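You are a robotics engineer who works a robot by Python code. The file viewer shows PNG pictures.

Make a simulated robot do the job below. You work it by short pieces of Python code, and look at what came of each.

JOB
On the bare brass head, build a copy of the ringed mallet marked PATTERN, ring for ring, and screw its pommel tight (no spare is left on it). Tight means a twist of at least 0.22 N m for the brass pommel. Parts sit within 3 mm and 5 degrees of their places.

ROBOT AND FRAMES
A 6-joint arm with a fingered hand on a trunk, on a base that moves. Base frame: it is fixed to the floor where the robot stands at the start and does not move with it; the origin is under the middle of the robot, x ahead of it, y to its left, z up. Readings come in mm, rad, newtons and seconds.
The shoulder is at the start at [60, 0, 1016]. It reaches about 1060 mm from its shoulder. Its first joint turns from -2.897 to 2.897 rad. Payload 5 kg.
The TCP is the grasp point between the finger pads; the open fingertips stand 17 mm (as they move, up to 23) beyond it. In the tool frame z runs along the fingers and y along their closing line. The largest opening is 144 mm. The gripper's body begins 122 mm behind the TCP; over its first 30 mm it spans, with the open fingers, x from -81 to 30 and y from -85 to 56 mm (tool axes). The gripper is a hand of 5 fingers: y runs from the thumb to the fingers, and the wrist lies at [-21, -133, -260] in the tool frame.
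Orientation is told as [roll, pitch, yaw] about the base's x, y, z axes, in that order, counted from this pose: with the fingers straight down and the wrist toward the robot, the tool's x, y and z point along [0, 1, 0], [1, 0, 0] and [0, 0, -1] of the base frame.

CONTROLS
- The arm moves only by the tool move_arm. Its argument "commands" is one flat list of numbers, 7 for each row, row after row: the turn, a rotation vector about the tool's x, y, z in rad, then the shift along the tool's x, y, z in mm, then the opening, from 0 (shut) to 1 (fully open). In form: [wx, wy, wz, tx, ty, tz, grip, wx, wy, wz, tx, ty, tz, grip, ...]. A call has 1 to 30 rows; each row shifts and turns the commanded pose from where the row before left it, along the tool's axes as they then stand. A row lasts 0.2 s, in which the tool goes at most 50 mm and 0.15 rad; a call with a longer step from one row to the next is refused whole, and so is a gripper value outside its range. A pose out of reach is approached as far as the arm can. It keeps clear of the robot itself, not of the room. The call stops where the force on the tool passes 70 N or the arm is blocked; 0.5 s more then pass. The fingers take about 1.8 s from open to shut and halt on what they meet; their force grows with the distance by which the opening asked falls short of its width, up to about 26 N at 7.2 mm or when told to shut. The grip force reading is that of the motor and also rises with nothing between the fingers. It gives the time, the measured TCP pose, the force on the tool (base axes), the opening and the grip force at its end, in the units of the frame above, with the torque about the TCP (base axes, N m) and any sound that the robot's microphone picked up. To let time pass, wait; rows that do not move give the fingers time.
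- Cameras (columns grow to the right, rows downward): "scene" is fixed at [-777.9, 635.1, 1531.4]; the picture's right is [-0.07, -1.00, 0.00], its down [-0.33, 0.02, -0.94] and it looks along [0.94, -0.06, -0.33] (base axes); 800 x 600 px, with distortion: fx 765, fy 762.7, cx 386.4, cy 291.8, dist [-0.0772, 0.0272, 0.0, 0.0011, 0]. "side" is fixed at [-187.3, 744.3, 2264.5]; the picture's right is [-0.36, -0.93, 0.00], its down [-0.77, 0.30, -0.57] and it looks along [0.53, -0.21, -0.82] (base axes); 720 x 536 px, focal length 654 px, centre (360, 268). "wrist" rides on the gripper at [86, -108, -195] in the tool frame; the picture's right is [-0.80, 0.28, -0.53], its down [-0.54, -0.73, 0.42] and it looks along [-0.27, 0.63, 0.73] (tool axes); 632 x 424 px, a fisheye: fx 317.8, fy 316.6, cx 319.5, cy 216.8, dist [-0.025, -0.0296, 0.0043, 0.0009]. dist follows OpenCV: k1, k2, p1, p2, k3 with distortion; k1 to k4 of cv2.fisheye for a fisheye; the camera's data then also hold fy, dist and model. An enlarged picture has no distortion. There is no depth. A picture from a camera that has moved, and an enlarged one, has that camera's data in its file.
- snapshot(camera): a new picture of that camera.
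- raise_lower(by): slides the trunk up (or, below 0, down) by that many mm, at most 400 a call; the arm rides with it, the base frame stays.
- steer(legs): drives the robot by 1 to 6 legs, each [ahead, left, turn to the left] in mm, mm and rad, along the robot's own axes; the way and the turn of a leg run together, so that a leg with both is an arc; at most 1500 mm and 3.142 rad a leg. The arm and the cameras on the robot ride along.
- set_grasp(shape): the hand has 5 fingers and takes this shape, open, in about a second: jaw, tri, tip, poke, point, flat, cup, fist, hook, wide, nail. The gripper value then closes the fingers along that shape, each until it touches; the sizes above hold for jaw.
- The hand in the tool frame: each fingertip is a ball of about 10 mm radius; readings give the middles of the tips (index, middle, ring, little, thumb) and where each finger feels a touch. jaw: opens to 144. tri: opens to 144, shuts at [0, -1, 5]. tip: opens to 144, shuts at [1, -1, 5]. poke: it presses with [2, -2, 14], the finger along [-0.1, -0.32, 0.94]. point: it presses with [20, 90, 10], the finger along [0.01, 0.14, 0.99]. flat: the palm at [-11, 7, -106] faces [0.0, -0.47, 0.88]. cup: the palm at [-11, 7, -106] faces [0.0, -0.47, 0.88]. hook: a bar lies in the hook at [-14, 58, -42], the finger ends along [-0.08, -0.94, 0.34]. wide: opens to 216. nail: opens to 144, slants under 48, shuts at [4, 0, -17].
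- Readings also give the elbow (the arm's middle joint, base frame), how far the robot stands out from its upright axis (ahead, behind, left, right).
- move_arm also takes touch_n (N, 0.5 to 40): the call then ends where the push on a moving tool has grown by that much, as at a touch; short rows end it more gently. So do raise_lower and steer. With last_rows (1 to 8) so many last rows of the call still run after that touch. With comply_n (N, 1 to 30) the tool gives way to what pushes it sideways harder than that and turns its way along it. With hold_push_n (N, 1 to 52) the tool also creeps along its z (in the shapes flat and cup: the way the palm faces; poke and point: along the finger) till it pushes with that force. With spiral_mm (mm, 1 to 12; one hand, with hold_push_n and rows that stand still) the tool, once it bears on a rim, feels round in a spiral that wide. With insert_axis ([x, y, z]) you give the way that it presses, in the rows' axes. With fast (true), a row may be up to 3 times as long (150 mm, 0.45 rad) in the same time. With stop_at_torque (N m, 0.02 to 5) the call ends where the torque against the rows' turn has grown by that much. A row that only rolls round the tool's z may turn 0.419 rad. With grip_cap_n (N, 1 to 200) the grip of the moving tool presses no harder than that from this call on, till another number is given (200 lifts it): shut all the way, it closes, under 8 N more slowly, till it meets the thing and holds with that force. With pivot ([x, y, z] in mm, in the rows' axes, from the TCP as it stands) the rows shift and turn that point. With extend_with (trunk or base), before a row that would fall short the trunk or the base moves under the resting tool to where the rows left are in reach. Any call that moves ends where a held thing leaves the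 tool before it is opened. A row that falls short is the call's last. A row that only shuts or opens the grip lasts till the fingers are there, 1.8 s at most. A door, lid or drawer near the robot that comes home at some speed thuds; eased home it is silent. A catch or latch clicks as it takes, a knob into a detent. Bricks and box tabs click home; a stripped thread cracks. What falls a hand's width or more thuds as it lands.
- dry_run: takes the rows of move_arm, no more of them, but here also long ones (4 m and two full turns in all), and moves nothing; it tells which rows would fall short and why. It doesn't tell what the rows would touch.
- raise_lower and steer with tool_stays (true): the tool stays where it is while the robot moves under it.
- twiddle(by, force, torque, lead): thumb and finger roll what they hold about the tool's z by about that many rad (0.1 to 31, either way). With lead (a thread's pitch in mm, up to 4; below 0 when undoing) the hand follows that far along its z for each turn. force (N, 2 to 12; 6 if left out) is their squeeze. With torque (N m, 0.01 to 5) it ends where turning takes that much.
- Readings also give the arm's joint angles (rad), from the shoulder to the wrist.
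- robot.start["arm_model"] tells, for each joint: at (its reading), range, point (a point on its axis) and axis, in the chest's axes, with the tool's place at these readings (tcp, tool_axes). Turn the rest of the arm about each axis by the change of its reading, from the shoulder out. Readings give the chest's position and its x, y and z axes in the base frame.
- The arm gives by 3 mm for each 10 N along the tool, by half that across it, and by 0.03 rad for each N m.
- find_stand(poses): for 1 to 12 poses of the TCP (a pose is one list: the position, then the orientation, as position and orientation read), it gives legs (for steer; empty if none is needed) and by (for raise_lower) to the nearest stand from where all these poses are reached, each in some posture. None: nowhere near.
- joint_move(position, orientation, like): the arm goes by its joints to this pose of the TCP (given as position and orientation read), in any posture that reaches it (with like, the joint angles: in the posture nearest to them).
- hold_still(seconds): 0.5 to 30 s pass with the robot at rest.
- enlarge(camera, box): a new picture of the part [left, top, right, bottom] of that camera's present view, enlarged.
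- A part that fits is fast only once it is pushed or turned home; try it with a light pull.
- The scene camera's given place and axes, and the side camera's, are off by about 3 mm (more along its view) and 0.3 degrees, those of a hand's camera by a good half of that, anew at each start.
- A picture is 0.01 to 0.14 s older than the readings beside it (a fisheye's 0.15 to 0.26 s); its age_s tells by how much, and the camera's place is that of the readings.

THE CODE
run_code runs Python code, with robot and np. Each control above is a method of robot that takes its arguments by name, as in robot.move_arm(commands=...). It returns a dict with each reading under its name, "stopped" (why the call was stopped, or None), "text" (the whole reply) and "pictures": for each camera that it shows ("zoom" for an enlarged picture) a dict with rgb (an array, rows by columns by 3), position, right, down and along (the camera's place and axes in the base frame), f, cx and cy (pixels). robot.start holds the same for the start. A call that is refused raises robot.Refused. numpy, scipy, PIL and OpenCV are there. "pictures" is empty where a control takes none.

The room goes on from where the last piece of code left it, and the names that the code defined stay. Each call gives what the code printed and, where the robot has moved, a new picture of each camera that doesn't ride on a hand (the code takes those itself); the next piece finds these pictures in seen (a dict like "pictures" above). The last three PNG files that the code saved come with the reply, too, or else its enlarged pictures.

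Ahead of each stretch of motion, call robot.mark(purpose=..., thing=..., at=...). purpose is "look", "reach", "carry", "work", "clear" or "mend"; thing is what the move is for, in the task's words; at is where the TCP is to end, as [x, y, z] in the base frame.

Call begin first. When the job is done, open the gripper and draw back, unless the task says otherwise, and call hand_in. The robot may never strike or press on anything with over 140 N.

Request:
begin()

```text
The code runs in /workdir/runs/start0.
t: 0.0
position: [495.3, -212.1, 1148.2]
orientation: [-0.001, 0.001, -0.001]
force: [0.2, -0.5, -0.2]
torque: [0.01, 0.02, -0.01]
gripper_width: 143.8
gripper_force: 0.0
shape: jaw
fingertips: [[8.7, 81.5, 5.9], [-15.9, 81.5, 5.6], [-38.5, 83.2, 0.2], [-61.4, 80.0, -25.8], [0.1, -83.7, 3.0]]
joint angles: [0.656, -0.194, 0.0, 1.766, 0.082, 1.26, -1.119]
elbow: [36.4, 19.7, 1372.0]
trunk travel left (down, up): [-425.0, 165.0]
robot x, y, heading: [-2.7, -0.7, -0.002]
stands out: [603.0, 319.0, 319.0, 319.0]
chest position: [0.4, 0.4, 1016.2]
chest axes: [[1.0, 0.0, -0.0004], [0.0, 1.0, 0.0001], [0.0004, -0.0001, 1.0]]
at 0 s; pictures: scene, side
```

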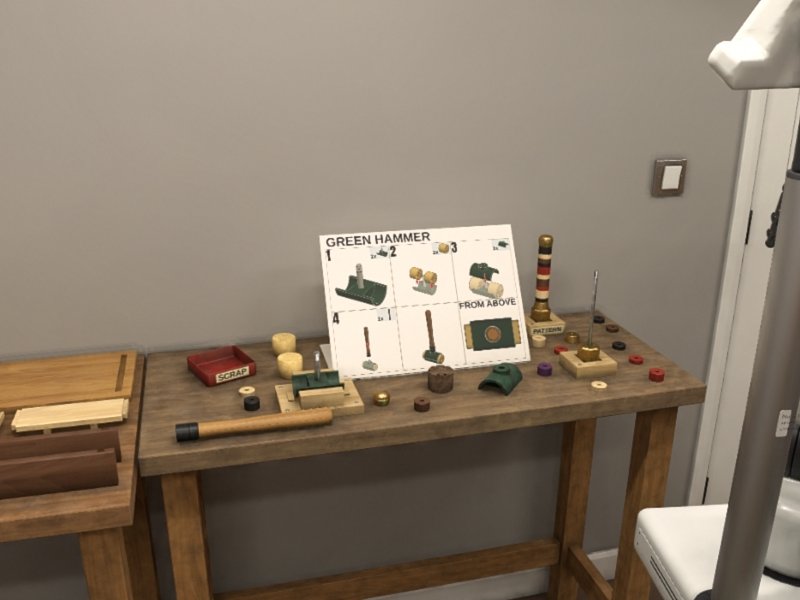

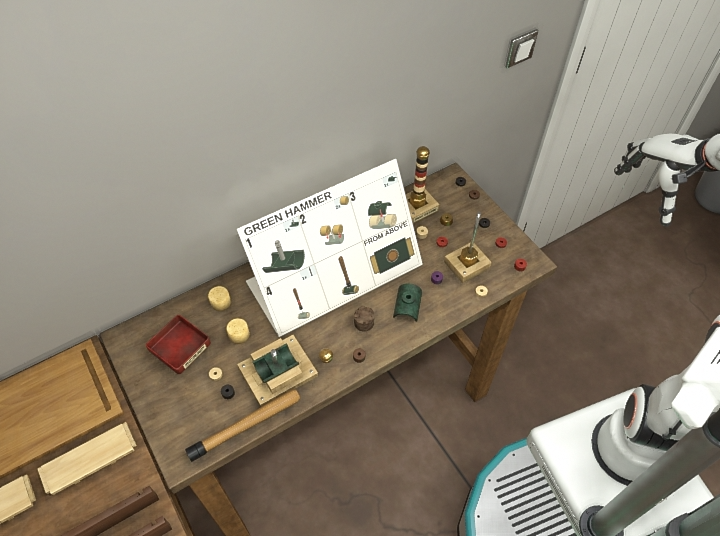

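```python
import numpy as np, cv2
from PIL import Image
print(robot.start.keys())
print(robot.start['arm_model'])
for k,v in robot.start['pictures'].items():
    print(k,{a:(b if a!='rgb' else b.shape) for a,b in v.items()})
def save(p,name):
    Image.fromarray(np.asarray(p['rgb']).astype(np.uint8)).save(name)
Z={}
r=robot.enlarge(camera='scene',box=[500,220,700,420]); Z['sc1']=r['pictures']['zoom']; print(r['text']); print({a:(b if a!='rgb' else b.shape) for a,b in Z['sc1'].items()})
r=robot.enlarge(camera='side',box=[390,135,560,305]); Z['sd1']=r['pictures']['zoom']
r=robot.enlarge(camera='scene',box=[495,225,595,345]); Z['sc2']=r['pictures']['zoom']
save(Z['sc1'],'a.png');save(Z['sd1'],'b.png');save(Z['sc2'],'c.png')
```

```text
dict_keys(['stopped', 'text', 't', 'position', 'orientation', 'force', 'torque', 'gripper_width', 'gripper_force', 'shape', 'fingertips', 'joint angles', 'elbow', 'trunk travel left (down, up)', 'robot x, y, heading', 'stands out', 'chest position', 'chest axes', 'pictures', 'arm_model'])
{'at': [0.65624, -0.19338, 0.0, 1.76697, 0.08151, 1.26065, -1.11806], 'range': [[-2.86234, 2.86234], [-1.46608, 2.05949], [0.0, 0.0], [0.03491, 2.56563], [-2.86234, 2.86234], [-2.86234, 2.86234], [-3.00197, 3.00197]], 'point': [[59.7, 0.0, -171.4], [59.6, 0.1, 0.3], [43.4, 12.5, 104.4], [36.0, 18.1, 354.9], [140.1, -62.0, 393.7], [361.2, -232.2, 393.1], [403.3, -232.2, 337.2]], 'axis': [[0.0004, -0.0001, -1.0], [0.6101, 0.7923, 0.0002], [0.0, 0.0, 0.0], [0.6101, 0.7923, 0.0002], [0.7923, -0.6101, -0.0024], [0.923, 0.3786, 0.0695], [0.6021, -0.0002, -0.7984]], 'slides': [False, False, False, False, False, False, False], 'tcp': [494.6, -211.0, 132.9], 'tool_axes': [[0.0002, 1.0, -0.0001], [1.0, -0.0002, 0.0004], [0.0004, -0.0001, -1.0]]}
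scene {'position': array([-777.9,  635.1, 1531.4]), 'right': array([-0.0651, -0.9979,  0.    ]), 'down': array([-0.3302,  0.0215, -0.9437]), 'along': array([ 0.9417, -0.0614, -0.3309]), 'f': 765.0, 'cx': 386.4, 'cy': 291.8, 'fy': 762.7, 'dist': array([-0.0772,  0.0272,  0.    ,  0.0011,  0.    ]), 'model': 'radial', 'age_s': 0.036, 'rgb': (600, 800, 3)}
wrist {'position': array([ 386.7, -124.4, 1342.6]), 'right': array([ 0.2856, -0.7957,  0.5343]), 'down': array([-0.7253, -0.5437, -0.4221]), 'along': array([ 0.6264, -0.267 , -0.7324]), 'f': 317.8, 'cx': 319.5, 'cy': 216.8, 'fy': 316.6, 'dist': array([-0.025 , -0.0296,  0.0043,  0.0009]), 'model': 'fisheye', 'age_s': 0.188, 'rgb': (424, 632, 3)}
side {'position': array([-187.3,  744.3, 2264.5]), 'right': array([-0.3641, -0.9313,  0.    ]), 'down': array([-0.765 ,  0.2991, -0.5704]), 'along': array([ 0.5313, -0.2077, -0.8213]), 'f': 653.8, 'cx': 360.0, 'cy': 268.0, 'age_s': 0.039, 'rgb': (536, 720, 3)}
2.96 times; it has an f, cx and cy of its own
{'position': array([-777.9,  635.1, 1531.4]), 'right': array([-0.0651, -0.9979,  0.    ]), 'down': array([-0.3302,  0.0215, -0.9437]), 'along': array([ 0.9417, -0.0614, -0.3309]), 'f': 2263.4, 'cx': -238.4, 'cy': 215.7, 'age_s': 0.036, 'rgb': (602, 800, 3)}
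at 0 s; pictures: a.png, b.png, c.png
```

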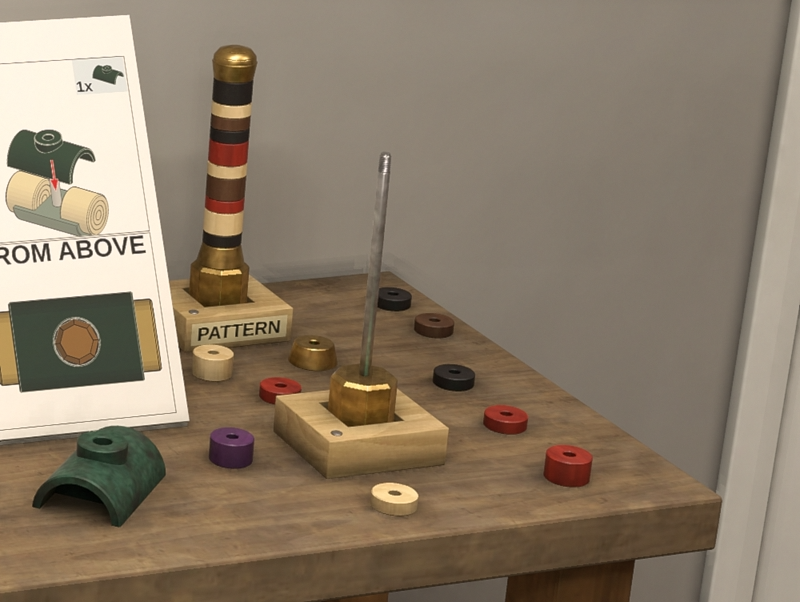

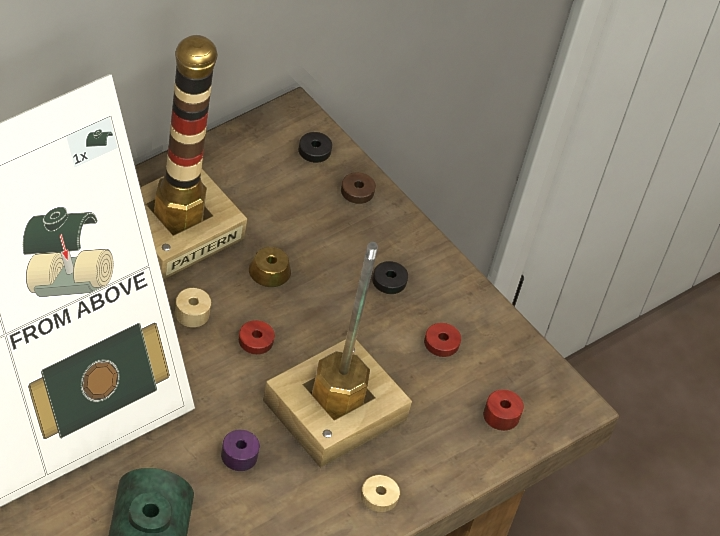

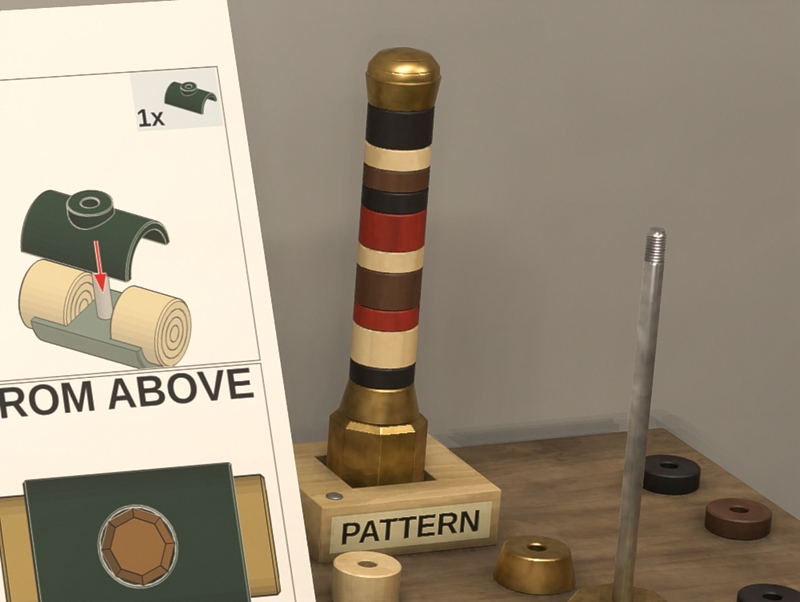

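```python
r=robot.enlarge(camera='scene',box=[340,330,500,450]); Z['sc3']=r['pictures']['zoom']
r=robot.enlarge(camera='scene',box=[170,320,350,455]); Z['sc4']=r['pictures']['zoom']
r=robot.enlarge(camera='side',box=[190,290,430,470]); Z['sd2']=r['pictures']['zoom']
save(Z['sc3'],'a.png');save(Z['sc4'],'b.png');save(Z['sd2'],'c.png')
```

```text
at 0 s; pictures: a.png, b.png, c.png
```

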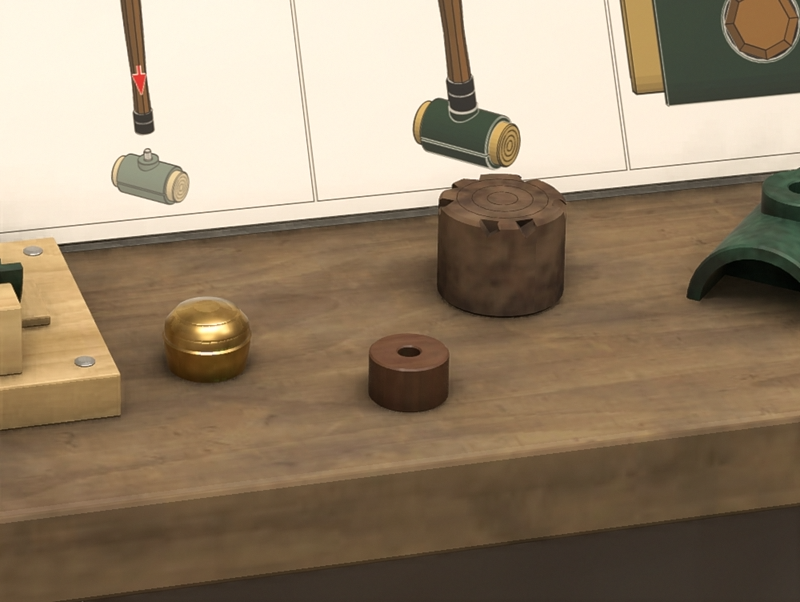

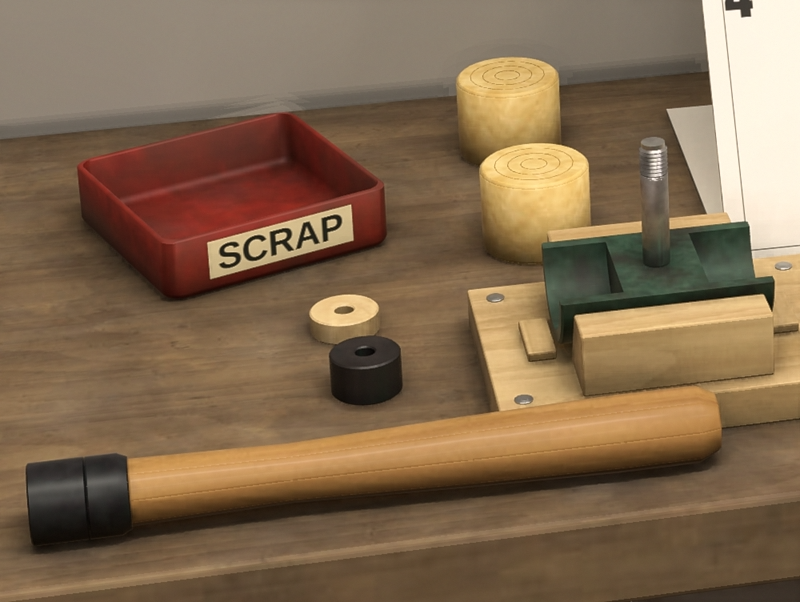

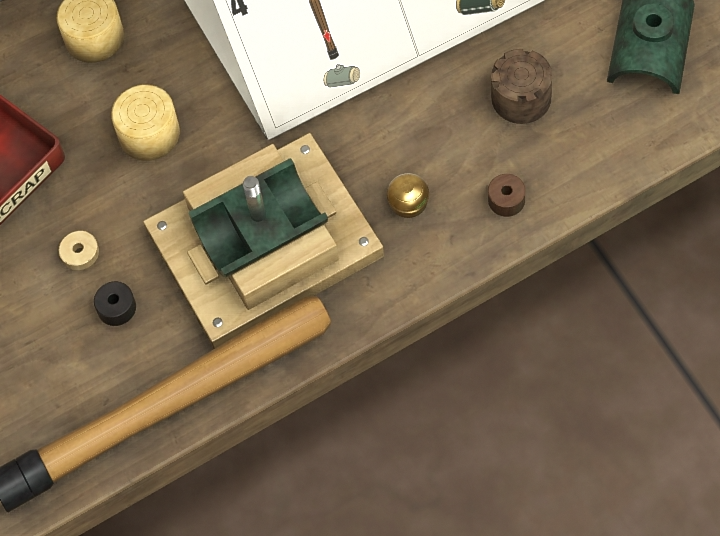

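```python
def ray(p,u,v):
    if p.get('model')=='fisheye':
        K=np.array([[p['f'],0,p['cx']],[0,p.get('fy',p['f']),p['cy']],[0,0,1.]])
        x,y=cv2.fisheye.undistortPoints(np.array([[[u,v]]],float),K,np.array(p['dist'],float))[0,0]
    elif p.get('model')=='radial':
        K=np.array([[p['f'],0,p['cx']],[0,p.get('fy',p['f']),p['cy']],[0,0,1.]])
        x,y=cv2.undistortPoints(np.array([[[u,v]]],float),K,np.array(p['dist'],float))[0,0]
    else:
        x=(u-p['cx'])/p['f'];y=(v-p['cy'])/p.get('fy',p['f'])
    d=x*np.array(p['right'])+y*np.array(p['down'])+np.array(p['along'])
    return np.array(p['position'],float),d/np.linalg.norm(d)
def proj(p,X):
    X=np.atleast_2d(X)-np.array(p['position'])
    c=np.stack([X@np.array(p['right']),X@np.array(p['down']),X@np.array(p['along'])],1)
    K=np.array([[p['f'],0,p['cx']],[0,p.get('fy',p['f']),p['cy']],[0,0,1.]])
    if p.get('model')=='fisheye':
        return cv2.fisheye.projectPoints(c[None].astype(float),np.zeros(3),np.zeros(3),K,np.array(p['dist'],float))[0][0]
    if p.get('model')=='radial':
        return cv2.projectPoints(c.astype(float),np.zeros(3),np.zeros(3),K,np.array(p['dist'],float))[0][:,0]
    return np.stack([K[0,0]*c[:,0]/c[:,2]+K[0,2],K[1,1]*c[:,1]/c[:,2]+K[1,2]],1)
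def tri(rs):
    A=np.zeros((3,3));b=np.zeros(3)
    for o,d in rs:
        M=np.eye(3)-np.outer(d,d);A+=M;b+=M@o
    X=np.linalg.solve(A,b)
    return X,[float(np.linalg.norm(np.cross(X-o,d))) for o,d in rs]
pts={'blackA':(('sc1',394,293),('sd1',315,143)),
'brownthin':(('sc1',434,319),('sd1',358,184)),
'blackB':(('sc1',453,371),('sd1',391,273)),
'redthinA':(('sc1',505,414),('sd1',443,336)),
'redthick':(('sc1',568,454),('sd1',505,404)),
'creamthinA':(('sc1',395,492),('sd1',381,490)),
'purple':(('sc1',232,436),('sd1',241,444)),
'redthinB':(('sc1',280,385),('sd1',257,333)),
'creamthick':(('sc1',213,353),('sd1',193,301)),
'cone':(('sc1',313,341),('sd1',271,259)),
'rodtop':(('sc1',386,154),('sd1',373,246)),
'rodbase':(('sc1',365,374),('sd1',346,370)),
'pattop':(('sc1',235,48),('sd1',197,45)),
'brownthick':(('sc3',409,351),('sd2',507,190)),
'pommel':(('sc3',207,305),('sd2',408,187)),
'creamthinB':(('sc4',344,310),('sd2',78,247)),
'blackthick':(('sc4',365,351),('sd2',114,298)),
'bolt':(('sc4',652,143),('sd2',251,183)),
}
P={}
for k,v in pts.items():
    X,e=tri([ray(Z[a],u,w) for a,u,w in v]);P[k]=X;print(k,X.round(1),np.round(e,1))
```

```text
blackA [898.8  10.  864.2] [1.1 1.1]
brownthin [839.6  -2.9 865.1] [1.7 1.7]
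blackB [737.7  17.9 865. ] [2.4 2.4]
redthinA [660.9   7.9 864.3] [2.1 2.1]
redthick [574.4  -1.4 873.4] [1.9 1.9]
creamthinA [540.1 129.2 865.9] [1.4 1.4]
purple [617.5 218.2 873.3] [1.6 1.6]
redthinB [721.1 154.  864.7] [2. 2.]
creamthick [767.7 192.7 871.5] [1.6 1.6]
cone [784.9 110.9 872.1] [1.9 1.9]
rodtop [ 629.3  124.8 1071.4] [1.4 1.4]
rodbase [630.  123.4 911.9] [2.5 2.5]
pattop [ 857.   167.  1083.9] [1.8 1.8]
brownthick [481.7 485.8 874.2] [1.4 1.4]
pommel [509.  559.4 881.9] [1.4 1.4]
creamthinB [562.2 816.8 865.2] [1.3 1.3]
blackthick [505.3 801.3 874.1] [1.5 1.5]
bolt [514.5 678.4 962.1] [1.3 1.3]
at 0 s; pictures: none, as the robot has not moved
```

```python
ST=robot.start['pictures']
def zoom(cam,X,half=None):
    p=ST[cam];u,v=proj(p,X)[0]
    H,W=p['rgb'].shape[:2]
    w=W/6/2 if half is None else half; h=w*H/W
    r=robot.enlarge(camera=cam,box=[int(round(u-w)),int(round(v-h)),int(round(u+w)),int(round(v+h))])
    return r['pictures']['zoom']
ZZ={}
names=['cone','blackA','blackB','creamthick','redthinA','redthinB','brownthick','creamthinA','creamthinB','redthick','brownthin','blackthick','purple','pommel']
def crop(p,X,h=60,s=3):
    u,v=proj(p,X)[0]
    M=np.array([[s,0,-s*(u-h)],[0,s,-s*(v-h)]],float)
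    im=cv2.warpAffine(np.asarray(p['rgb']).astype(np.uint8),M,(2*h*s,2*h*s),flags=cv2.INTER_CUBIC)
    return im,M
tiles={'scene':[],'side':[]}
for n in names:
    for cam in ['scene','side']:
        ZZ[n,cam]=zoom(cam,P[n])
        im,M=crop(ZZ[n,cam],P[n]-[0,0,6],h=60,s=2)
        cv2.putText(im,n,(3,14),0,0.5,(255,255,255),1)
        tiles[cam].append(im)
def grid(ts,n):
    ts=list(ts)
    while len(ts)%n: ts.append(np.zeros_like(ts[0]))
    return np.vstack([np.hstack(ts[i:i+n]) for i in range(0,len(ts),n)])
Image.fromarray(grid(tiles['scene'],5)).save('a.png');Image.fromarray(grid(tiles['side'],5)).save('b.png')
ZZ['pat','scene']=zoom('scene',P['pattop']-[0,0,100],half=75)
im,M=crop(ZZ['pat','scene'],P['pattop']-[0,0,100],h=280,s=2)
Image.fromarray(im).save('c.png')
print(ZZ['cone','scene']['f'],ZZ['cone','side']['f'])
```

```text
4500.6 3923.1
at 0 s; pictures: a.png, b.png, c.png
```

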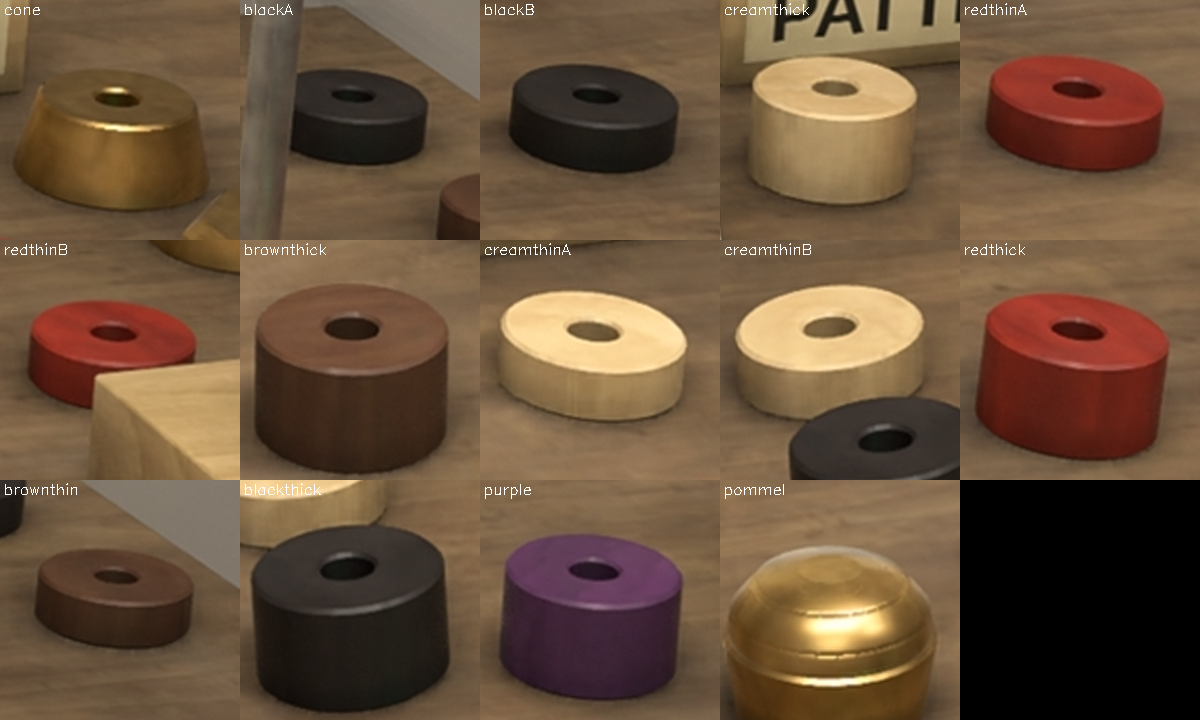

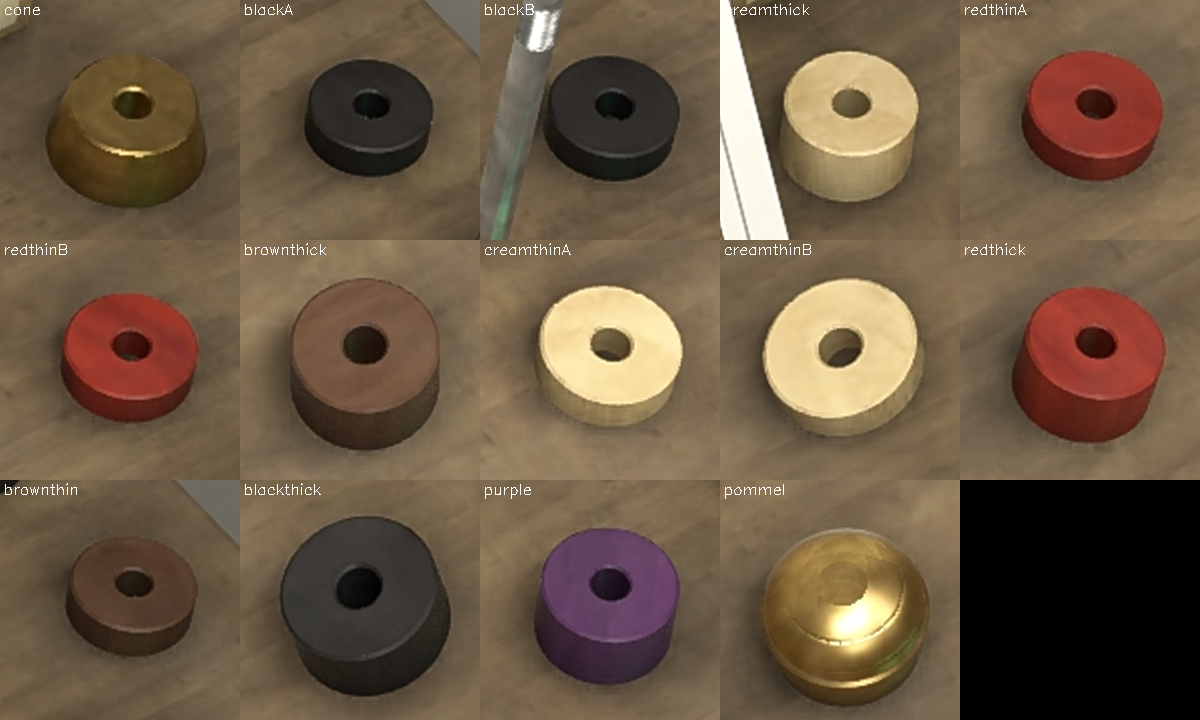

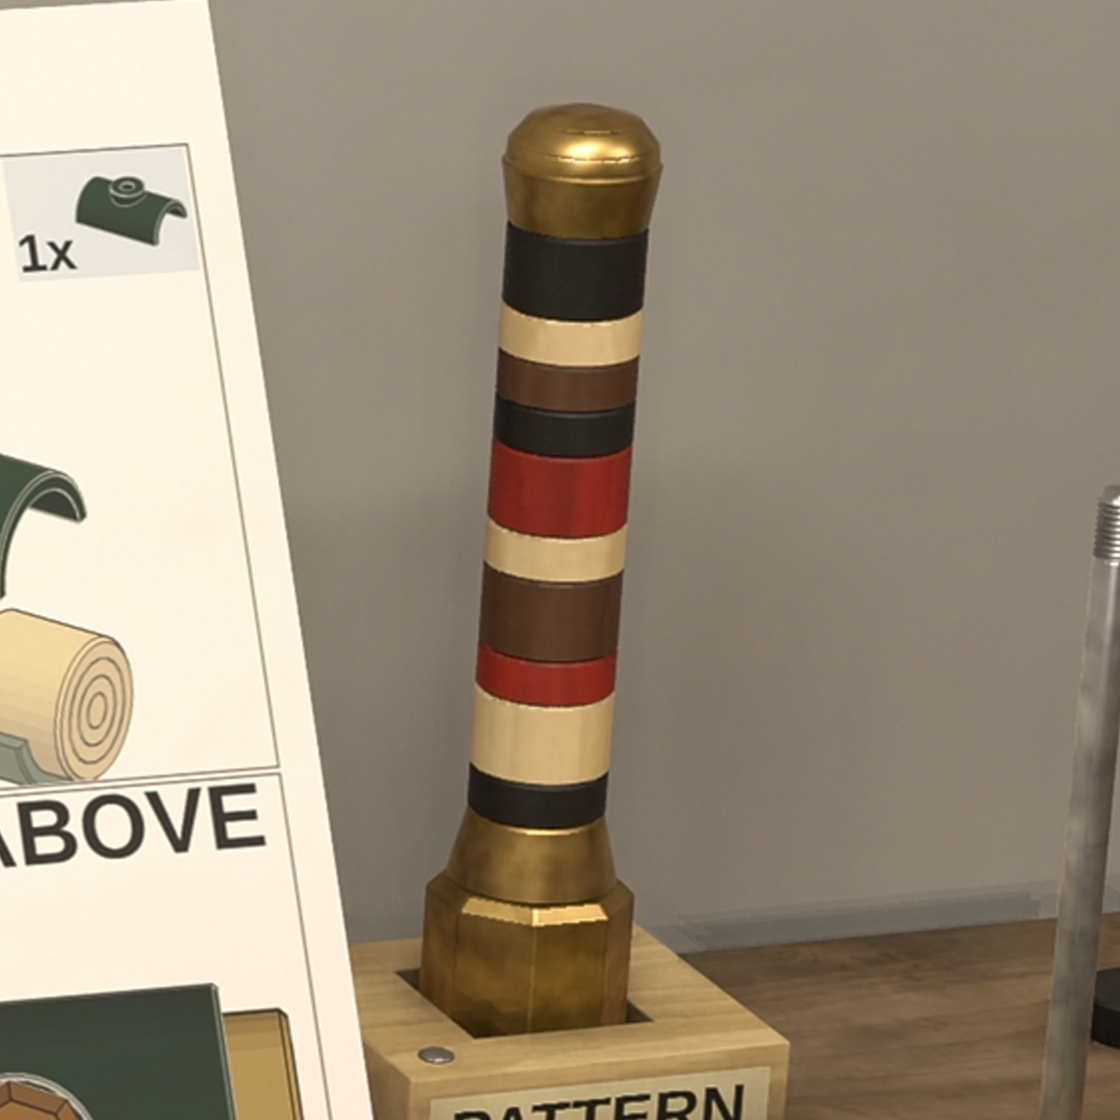

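```python
r=robot.enlarge(camera='side',box=[590,115,720,235]); save(r['pictures']['zoom'],'a.png')
r=robot.snapshot(camera='wrist'); W0=r['pictures']['wrist']
Image.fromarray(cv2.resize(np.asarray(W0['rgb']).astype(np.uint8),None,fx=1.6,fy=1.6,interpolation=cv2.INTER_CUBIC)).save('b.png')
ts=[]
for cam in ['scene','side']:
    ZZ['rodtop',cam]=zoom(cam,P['rodtop']); ZZ['rodbase',cam]=zoom(cam,P['rodbase'])
    ts.append(crop(ZZ['rodtop',cam],P['rodtop']-[0,0,6],h=40,s=6)[0])
for cam in ['scene','side']:
    ts.append(crop(ZZ['rodbase',cam],P['rodbase']-[0,0,6],h=120,s=2)[0])
Image.fromarray(grid(ts,2)).save('c.png')
```

```text
at 0 s; pictures: a.png, b.png, c.png
```

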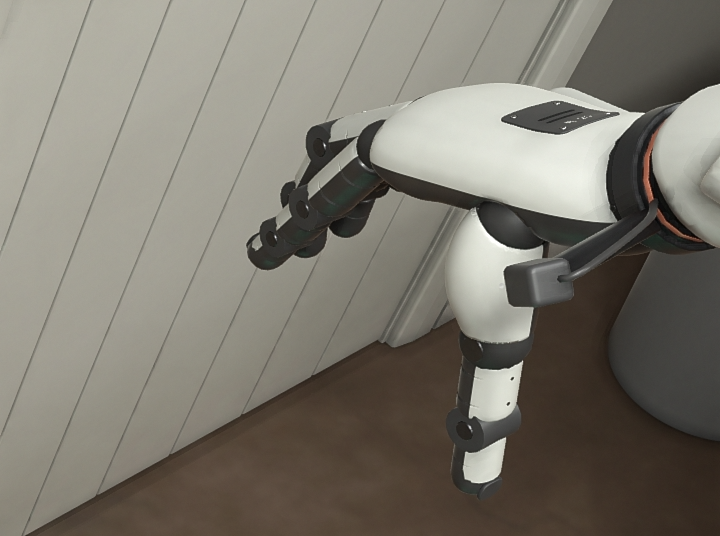

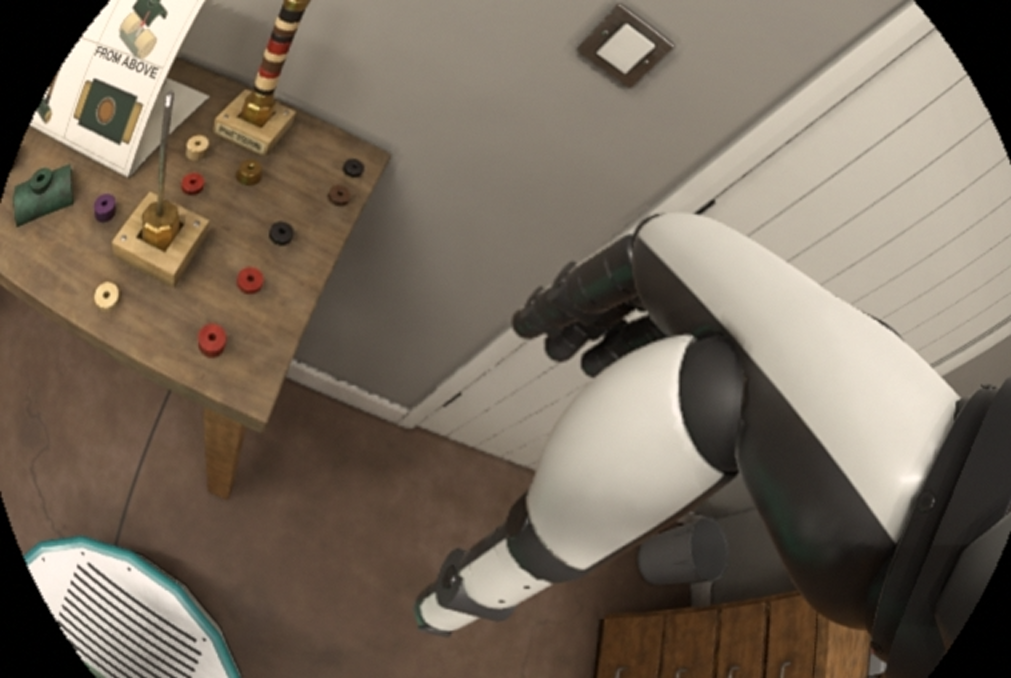

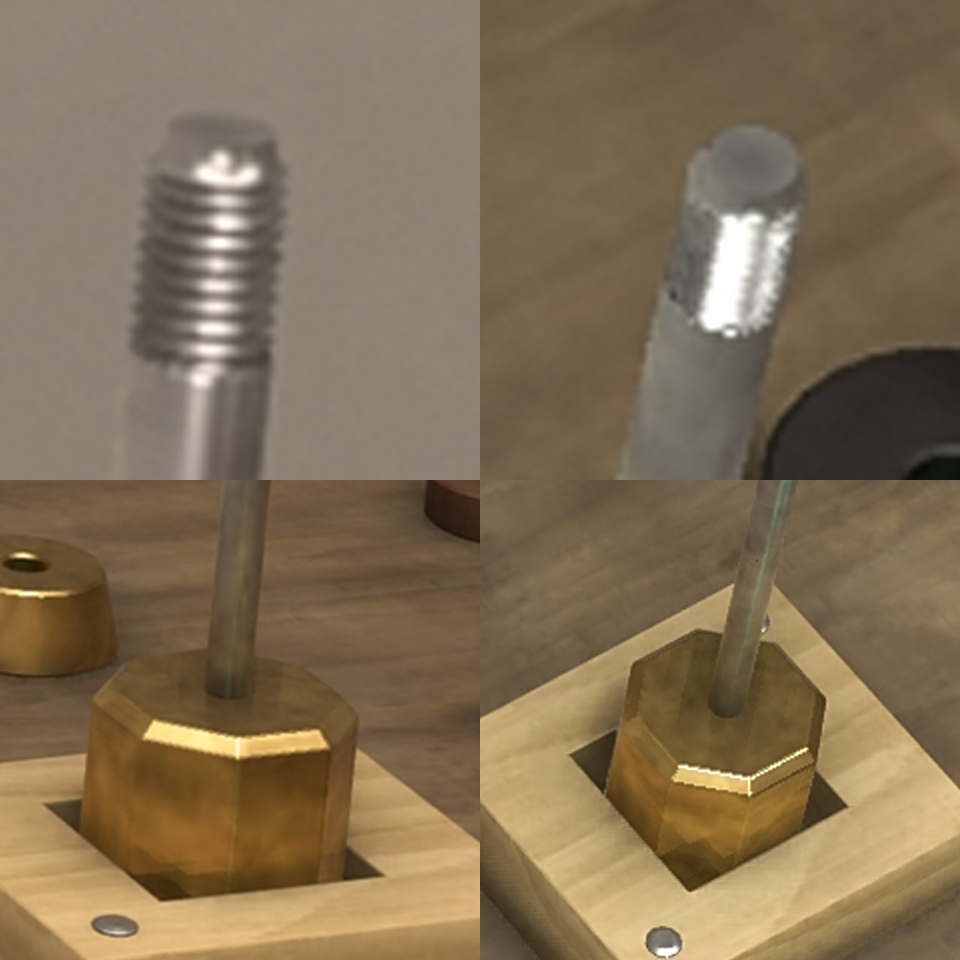

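```python
from scipy.optimize import least_squares
from scipy.ndimage import map_coordinates, gaussian_filter
def wzoom(Wp,X,half=53):
    u,v=proj(Wp,X)[0]; h=half*424/632
    box=[u-half,v-h,u+half,v+h]
    dx=max(0,-box[0])-max(0,box[2]-632); dy=max(0,-box[1])-max(0,box[3]-424)
    box=[int(round(box[0]+dx)),int(round(box[1]+dy)),int(round(box[2]+dx)),int(round(box[3]+dy))]
    return robot.enlarge(camera='wrist',box=box)['pictures']['zoom']
ts=[]
wn=['cone','blackA','blackB','creamthick','redthinA','redthinB','creamthinA','redthick','brownthin','purple','rodtop','rodbase']
for n in wn:
    ZZ[n,'w0']=wzoom(W0,P[n])
    im,M=crop(ZZ[n,'w0'],P[n],h=75,s=2)
    cv2.drawMarker(im,(150,150),(0,255,0),0,10,1)
    cv2.putText(im,n,(3,14),0,0.5,(255,255,255),1); ts.append(im)
print({a:(b if a!='rgb' else b.shape) for a,b in ZZ['cone','w0'].items()})
Image.fromarray(grid(ts,4)).save('a.png')
# table corners
print('corner FR',tri([ray(Z['sc1'],720,497),ray(Z['sd1'],618,416)]))
print('corner BR',tri([ray(Z['sc1'],389,272),ray(Z['sd1'],301,87)]))
print('corner FL',tri([ray(ST['scene'],139,459),ray(ST['side'],169,488)]))
print('board BR',tri([ray(Z['sc1'],188,422),ray(Z['sd1'],193,408)]))
print('board TR',tri([ray(Z['sc1'],130,15),ray(Z['sd1'],111,75)]))
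print('board TL',tri([ray(ST['scene'],320,236),ray(ST['side'],237,228)]))
print('board BL',tri([ray(ST['scene'],338,380),ray(ST['side'],279,335)]))
for nm,a,b in [('blk1',(275,396),(265,392)),('blk2',(328,443),(323,446)),('blk3',(448,428),(410,402))]:
    print(nm,tri([ray(Z['sc1'],*a),ray(Z['sd1'],*b)]))
print('patblk R',tri([ray(Z['sc1'],292,310),ray(Z['sd1'],246,217)]))
```

```text
{'position': array([ 386.7, -124.4, 1342.6]), 'right': array([ 0.2856, -0.7957,  0.5343]), 'down': array([-0.7253, -0.5437, -0.4221]), 'along': array([ 0.6264, -0.267 , -0.7324]), 'f': 1097.4, 'cx': 1048.1, 'cy': 805.9, 'age_s': 0.188, 'rgb': (632, 632, 3)}
corner FR (array([539.10781341, -92.69190436, 855.73115874]), [1.7505968772873013, 1.7505968772875566])
corner BR (array([975.50468655, -13.67697001, 853.20327092]), [2.3793339109360385, 2.379333910935973])
corner FL (array([343.17423462, 975.05529591, 850.64785776]), [0.510833496748654, 0.5108334967485544])
board BR (array([673.24994007, 234.40202934, 858.9610927 ]), [1.453993773446139, 1.4539937734461208])
board TR (array([ 819.5282849 ,  258.57726013, 1120.43946778]), [1.0770525374935602, 1.0770525374935225])
board TL (array([ 754.74313879,  671.43528542, 1118.58053173]), [1.1492745200289824, 1.1492745200293188])
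board BL (array([608.78634498, 643.73079246, 858.58281783]), [2.0157957909141437, 2.015795790914202])
blk1 (array([648.41596633, 182.00708612, 888.32581355]), [0.09862187372608068, 0.0986218737260059])
blk2 (array([587.53939415, 160.29606778, 880.39188206]), [1.9908184364794526, 1.9908184364793458])
blk3 (array([598.96162789,  74.62539414, 883.49069162]), [1.0445218194396888, 1.0445218194396293])
patblk R (array([830.59252078, 114.26304937, 879.39753711]), [2.08915689612666, 2.0891568961265197])
at 0 s; pictures: a.png
```

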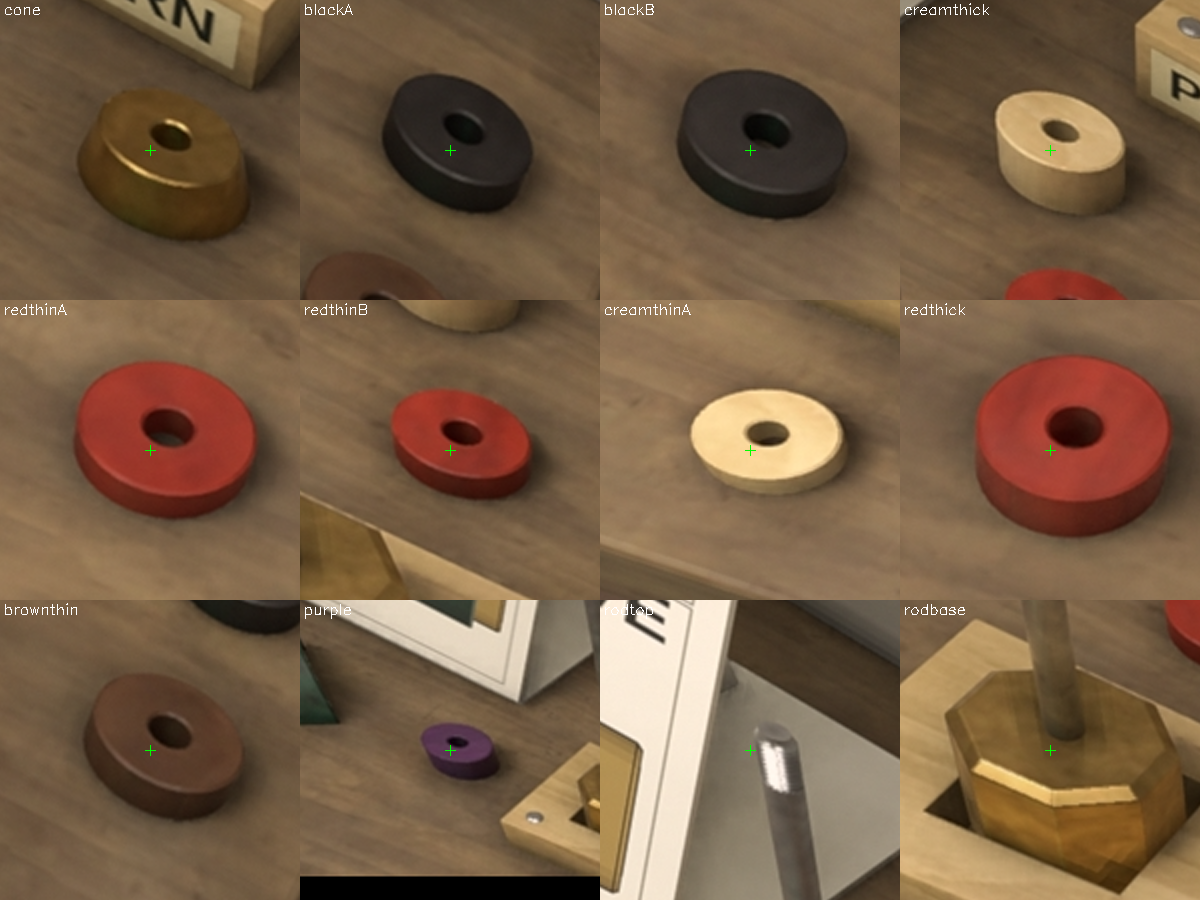

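```python
def circ(C,r,n=(0,0,1),N=72,a0=0,a1=2*np.pi):
    n=np.array(n,float);n/=np.linalg.norm(n)
    e1=np.cross([0,1,0],n);e1/=np.linalg.norm(e1);e2=np.cross(n,e1)
    a=np.linspace(a0,a1,N,endpoint=False)
    return np.array(C)+r*(np.outer(np.cos(a),e1)+np.outer(np.sin(a),e2))
def gradimg(p,sig=0.9):
    im=np.log(np.asarray(p['rgb']).astype(float)+15)
    gx=np.stack([gaussian_filter(im[...,c],sig,order=(0,1)) for c in range(3)],-1)
    gy=np.stack([gaussian_filter(im[...,c],sig,order=(1,0)) for c in range(3)],-1)
    return gx,gy
def samp(a,uv):
    return np.stack([map_coordinates(a[...,c],[uv[...,1],uv[...,0]],order=1,mode='nearest') for c in range(3)],-1)
def normals(uv):
    t=np.roll(uv,-1,0)-np.roll(uv,1,0);t/=np.linalg.norm(t,axis=1)[:,None]
    nn=np.stack([t[:,1],-t[:,0]],1)
    if np.mean(np.sum(nn*(uv-uv.mean(0)),1))<0: nn=-nn
    return nn
def fithole(p,C,r=4.6,init=None,rng=8):
    uv=proj(p,circ(C,r));c0=proj(p,C)[0];nn=normals(uv)
    gx,gy=gradimg(p)
    off0=np.zeros(2) if init is None else np.array(init)-c0
    def score(offs,s=1.0):
        q=(c0+(uv-c0)*s)[None]+offs[:,None]
        g=(samp(gx,q)*nn[None,:,0,None]+samp(gy,q)*nn[None,:,1,None]).mean(-1)
        return (np.sign(g)*np.sqrt(np.abs(g))).mean(1)
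    best=None
    g=np.array([[a,b] for a in np.arange(-rng,rng+.1,1) for b in np.arange(-rng,rng+.1,1)])+off0
    o=g[np.argmax(score(g))]
    g=np.array([[a,b] for a in np.arange(-1.5,1.6,.15) for b in np.arange(-1.5,1.6,.15)])+o
    for s in np.arange(0.9,1.12,0.02):
        sc=score(g,s);i=np.argmax(sc)
        if best is None or sc[i]>best[0]: best=(sc[i],g[i],s)
    return c0+best[1],best[2]*r,best[0]
OBS=[];ts=[]
TH={'cone':17,'blackA':10,'blackB':10,'creamthick':18,'redthinA':10,'redthinB':10,'brownthick':18,'creamthinA':10,'creamthinB':10,'redthick':18,'brownthin':10,'blackthick':18,'purple':18}
for n in TH:
    for cam in ['scene','side','w0']:
        if (n,cam) not in ZZ or (n,cam)==('purple','w0'): continue
        p=ZZ[n,cam]
        init=proj(p,P[n])[0]+({'w0':[8,-10],'scene':[-2,-8],'side':[4,-2]}[cam])*np.ones(2)
        c,r,s=fithole(p,P[n],init=init)
        OBS.append((n,cam,p,c));print(n,cam,(c-proj(p,P[n])[0]).round(1),round(r,2),round(s,2))
        im,M=crop(p,P[n],h=30,s=3)
        uv=proj(p,circ(P[n],r,N=24));uv=uv-proj(p,P[n])[0]+c
        for q in uv: cv2.circle(im,tuple(np.round(M@[*q,1]).astype(int)),1,(0,255,0),-1)
        ts.append(im)
Image.fromarray(grid(ts,7)).save('a.png')
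```

```text
cone scene [-3.5 -6.6] 4.97 0.19
cone side [5.  0.7] 4.14 0.58
cone w0 [10.3 -6.4] 4.14 0.58
blackA scene [-3.7 -8.1] 4.32 0.26
blackA side [3.9 1. ] 4.23 0.57
blackA w0 [  6.7 -10.4] 4.14 0.52
blackB scene [-7.3 -9. ] 4.6 0.26
blackB side [4.9 1.1] 4.14 0.56
blackB w0 [ 8.1 -9.8] 4.14 0.52
creamthick scene [-3.9 -1.1] 4.14 0.47
creamthick side [ 4.4 -0.1] 4.23 0.54
creamthick w0 [ 5.3 -9.6] 4.14 0.55
redthinA scene [-3.3  0.1] 4.14 0.53
redthinA side [5.1 0. ] 4.23 0.58
redthinA w0 [  9.  -11.1] 4.23 0.51
redthinB scene [-4.7  1.5] 4.14 0.51
redthinB side [4. 1.] 4.23 0.55
redthinB w0 [ 6.  -8.6] 4.14 0.58
brownthick scene [-4.6  1.5] 4.14 0.55
brownthick side [ 2.3 -0.6] 4.32 0.59
creamthinA scene [-5.2  1.5] 4.14 0.52
creamthinA side [ 3.1 -0.1] 4.23 0.61
creamthinA w0 [ 8.8 -8.4] 4.14 0.61
creamthinB scene [-4.4  0.3] 4.14 0.52
creamthinB side [2.7 0.3] 4.23 0.61
redthick scene [-3.4  1.4] 4.14 0.56
redthick side [ 5.  -0.7] 4.23 0.62
redthick w0 [ 12.8 -11.6] 4.14 0.54
brownthin scene [-7.7 -8. ] 4.42 0.21
brownthin side [5.  0.3] 4.23 0.54
brownthin w0 [ 9.7 -9.1] 4.14 0.53
blackthick scene [-5.4  1.5] 4.14 0.55
blackthick side [1.9 0.4] 4.23 0.61
purple scene [-4.4  1.5] 4.14 0.52
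purple side [3.6 0. ] 4.23 0.58
at 0 s; pictures: a.png
```

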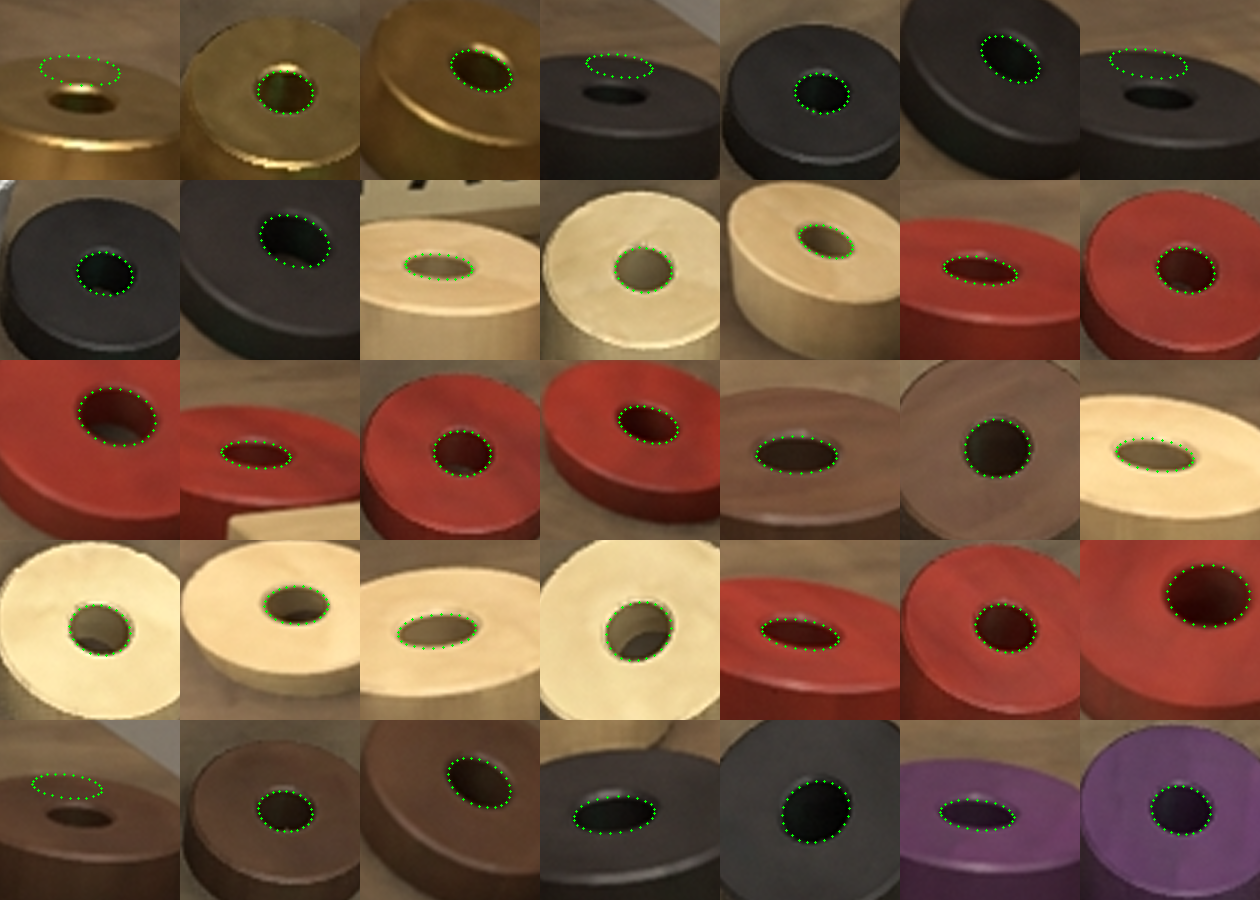

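```python
from scipy.spatial.transform import Rotation as Rot
OBS=[]
for n in TH:
    for cam in ['scene','side','w0']:
        if (n,cam) not in ZZ or (n,cam)==('purple','w0'): continue
        p=ZZ[n,cam]
        init=proj(p,P[n])[0]+({'w0':[8,-10],'scene':[-4,1],'side':[4,0]}[cam])*np.ones(2)
        c,r,s=fithole(p,P[n],r=4.2,init=init,rng=4)
        OBS.append(dict(n=n,cam=cam,p=p,uv=c,sd=0.7))
# rod top face centre (read from the enlargements)
def unc(p,X,h,s,xy):
    u,v=proj(p,X)[0]; return np.array([xy[0]/s+u-h,xy[1]/s+v-h])
OBS.append(dict(n='rodtop',cam='scene',p=ZZ['rodtop','scene'],uv=unc(ZZ['rodtop','scene'],P['rodtop']-[0,0,6],40,6,(221,128)),sd=0.7))
OBS.append(dict(n='rodtop',cam='side',p=ZZ['rodtop','side'],uv=unc(ZZ['rodtop','side'],P['rodtop']-[0,0,6],40,6,(753-480,163)),sd=0.7))
OBS.append(dict(n='rodtop',cam='w0',p=ZZ['rodtop','w0'],uv=unc(ZZ['rodtop','w0'],P['rodtop'],75,2,(771-600,733-600)),sd=1.5))
OBS.append(dict(n='rodbase',cam='scene',p=ZZ['rodbase','scene'],uv=unc(ZZ['rodbase','scene'],P['rodbase']-[0,0,6],120,2,(229,691-480)),sd=1))
OBS.append(dict(n='rodbase',cam='side',p=ZZ['rodbase','side'],uv=unc(ZZ['rodbase','side'],P['rodbase']-[0,0,6],120,2,(726-480,703-480)),sd=1))
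OBS.append(dict(n='rodbase',cam='w0',p=ZZ['rodbase','w0'],uv=unc(ZZ['rodbase','w0'],P['rodbase'],75,2,(1063-900,725-600)),sd=1.5))
CAL={'scene':np.zeros(6),'side':np.zeros(6),'wrist':np.zeros(6)}
def camkey(c): return c if c in('scene','side') else 'wrist'
def corr(p,d):
    # d: rotation vector and shift, both in the camera's own axes
    A=np.stack([p['right'],p['down'],p['along']],1).astype(float)
    U,_,Vt=np.linalg.svd(A);A=U@Vt
    B=A@Rot.from_rotvec(d[:3]).as_matrix()
    q=dict(p);q['right'],q['down'],q['along']=B[:,0],B[:,1],B[:,2];q['position']=np.array(p['position'])+A@d[3:]
    return q
def C(p,cam): return corr(p,CAL[camkey(cam)])
P0={k:v.copy() for k,v in P.items()}
def bundle(verbose=True,extra=None):
    global ZT
    ns=sorted({o['n'] for o in OBS if 'X' not in o})
    shots=sorted({o['cam'] for o in OBS if camkey(o['cam'])=='wrist'})
    x0=np.concatenate([CAL['scene'],CAL['side'],CAL['wrist'],[855,10,18,17],np.zeros(6*len(shots)),np.concatenate([P[n] for n in ns])])
    i0=22+6*len(shots)
    def res(x):
        cal={'scene':x[0:6],'side':x[6:12],'wrist':x[12:18]};zt,t1,t2,t3=x[18:22]
        X={n:x[i0+3*i:i0+3+3*i] for i,n in enumerate(ns)}
        r=[]
        for o in OBS:
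            d=cal[camkey(o['cam'])]
            if o['cam'] in shots:
                j=22+6*shots.index(o['cam']);d=d+x[j:j+6]
            r+=list((proj(corr(o['p'],d),o['X'] if 'X' in o else X[o['n']])[0]-o['uv'])/o['sd'])
        for c,(a,b) in {'scene':(.004,3),'side':(.004,3),'wrist':(.0022,1.5)}.items():
            r+=list(cal[c][:3]/a)+list(cal[c][3:]/np.array([b,b,1.6*b]))
        for j in range(len(shots)):
            d=x[22+6*j:28+6*j]; r+=list(d[:3]/.001)+list(d[3:]/.4)
        for n in ns:
            if n in TH: r.append((X[n][2]-zt-{10:t1,18:t2,17:t3}[TH[n]])/0.2)
        r+=[(t1-10)/.5,(t2-18)/.5,(t3-17)/1]
        r+=list((X['rodtop'][:2]-X['rodbase'][:2])/1.0)
        if extra: r+=extra(X,zt)
        return np.array(r)
    s=least_squares(res,x0,x_scale='jac',loss='soft_l1',f_scale=2)
    x=s.x;CAL['scene'],CAL['side'],CAL['wrist']=x[0:6],x[6:12],x[12:18];ZT=x[18]
    cov=np.linalg.inv(s.jac.T@s.jac);sd=np.sqrt(np.diag(cov))
    for i,n in enumerate(ns):
        P[n]=x[i0+3*i:i0+3+3*i]
        if verbose: print(n,P[n].round(1),sd[i0+3*i:i0+3+3*i].round(1))
    print('table,thick',x[18:22].round(2),'rms',np.sqrt(np.mean(s.fun[:2*len(OBS)]**2)).round(2),'max',np.abs(s.fun[:2*len(OBS)]).max().round(1))
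    for c in CAL: print(c,np.degrees(CAL[c][:3]).round(2),CAL[c][3:].round(1))
    return s
s=bundle()
```

```text
blackA [902.1   9.9 866.9] [3.2 2.  2.6]
blackB [741.1  17.2 866.9] [2.7 1.9 2.6]
blackthick [509.6 801.9 875. ] [2.6 2.4 2.5]
brownthick [486.4 485.7 874.9] [2.3 1.8 2.5]
brownthin [843.7  -4.  866.9] [3.  2.  2.6]
cone [789.4 109.4 872.9] [2.9 1.9 2.6]
creamthick [770.9 192.4 875. ] [2.8 1.9 2.6]
creamthinA [544.8 128.5 866.9] [2.3 1.7 2.6]
creamthinB [566.1 817.  866.9] [2.7 2.5 2.6]
purple [621.8 217.7 874.9] [2.5 1.7 2.5]
redthick [578.8  -2.9 874.9] [2.4 1.7 2.5]
redthinA [664.3   7.1 866.9] [2.6 1.8 2.6]
redthinB [724.5 153.7 866.9] [2.7 1.8 2.6]
rodbase [634.4 123.8 913.8] [2.5 1.7 2.5]
rodtop [ 634.1  124.1 1074.1] [2.4 1.7 2.2]
table,thick [856.83  10.09  18.12  16.12] rms 0.24 max 1.4
scene [ 0.13  0.07 -0.03] [-0.6  0.1  0.9]
side [ 0.09 -0.08  0.01] [-0.2 -1.8 -0.4]
wrist [-0.01  0.03 -0.12] [-0.2  0.4 -0.2]
at 0 s; pictures: none, as the robot has not moved
```

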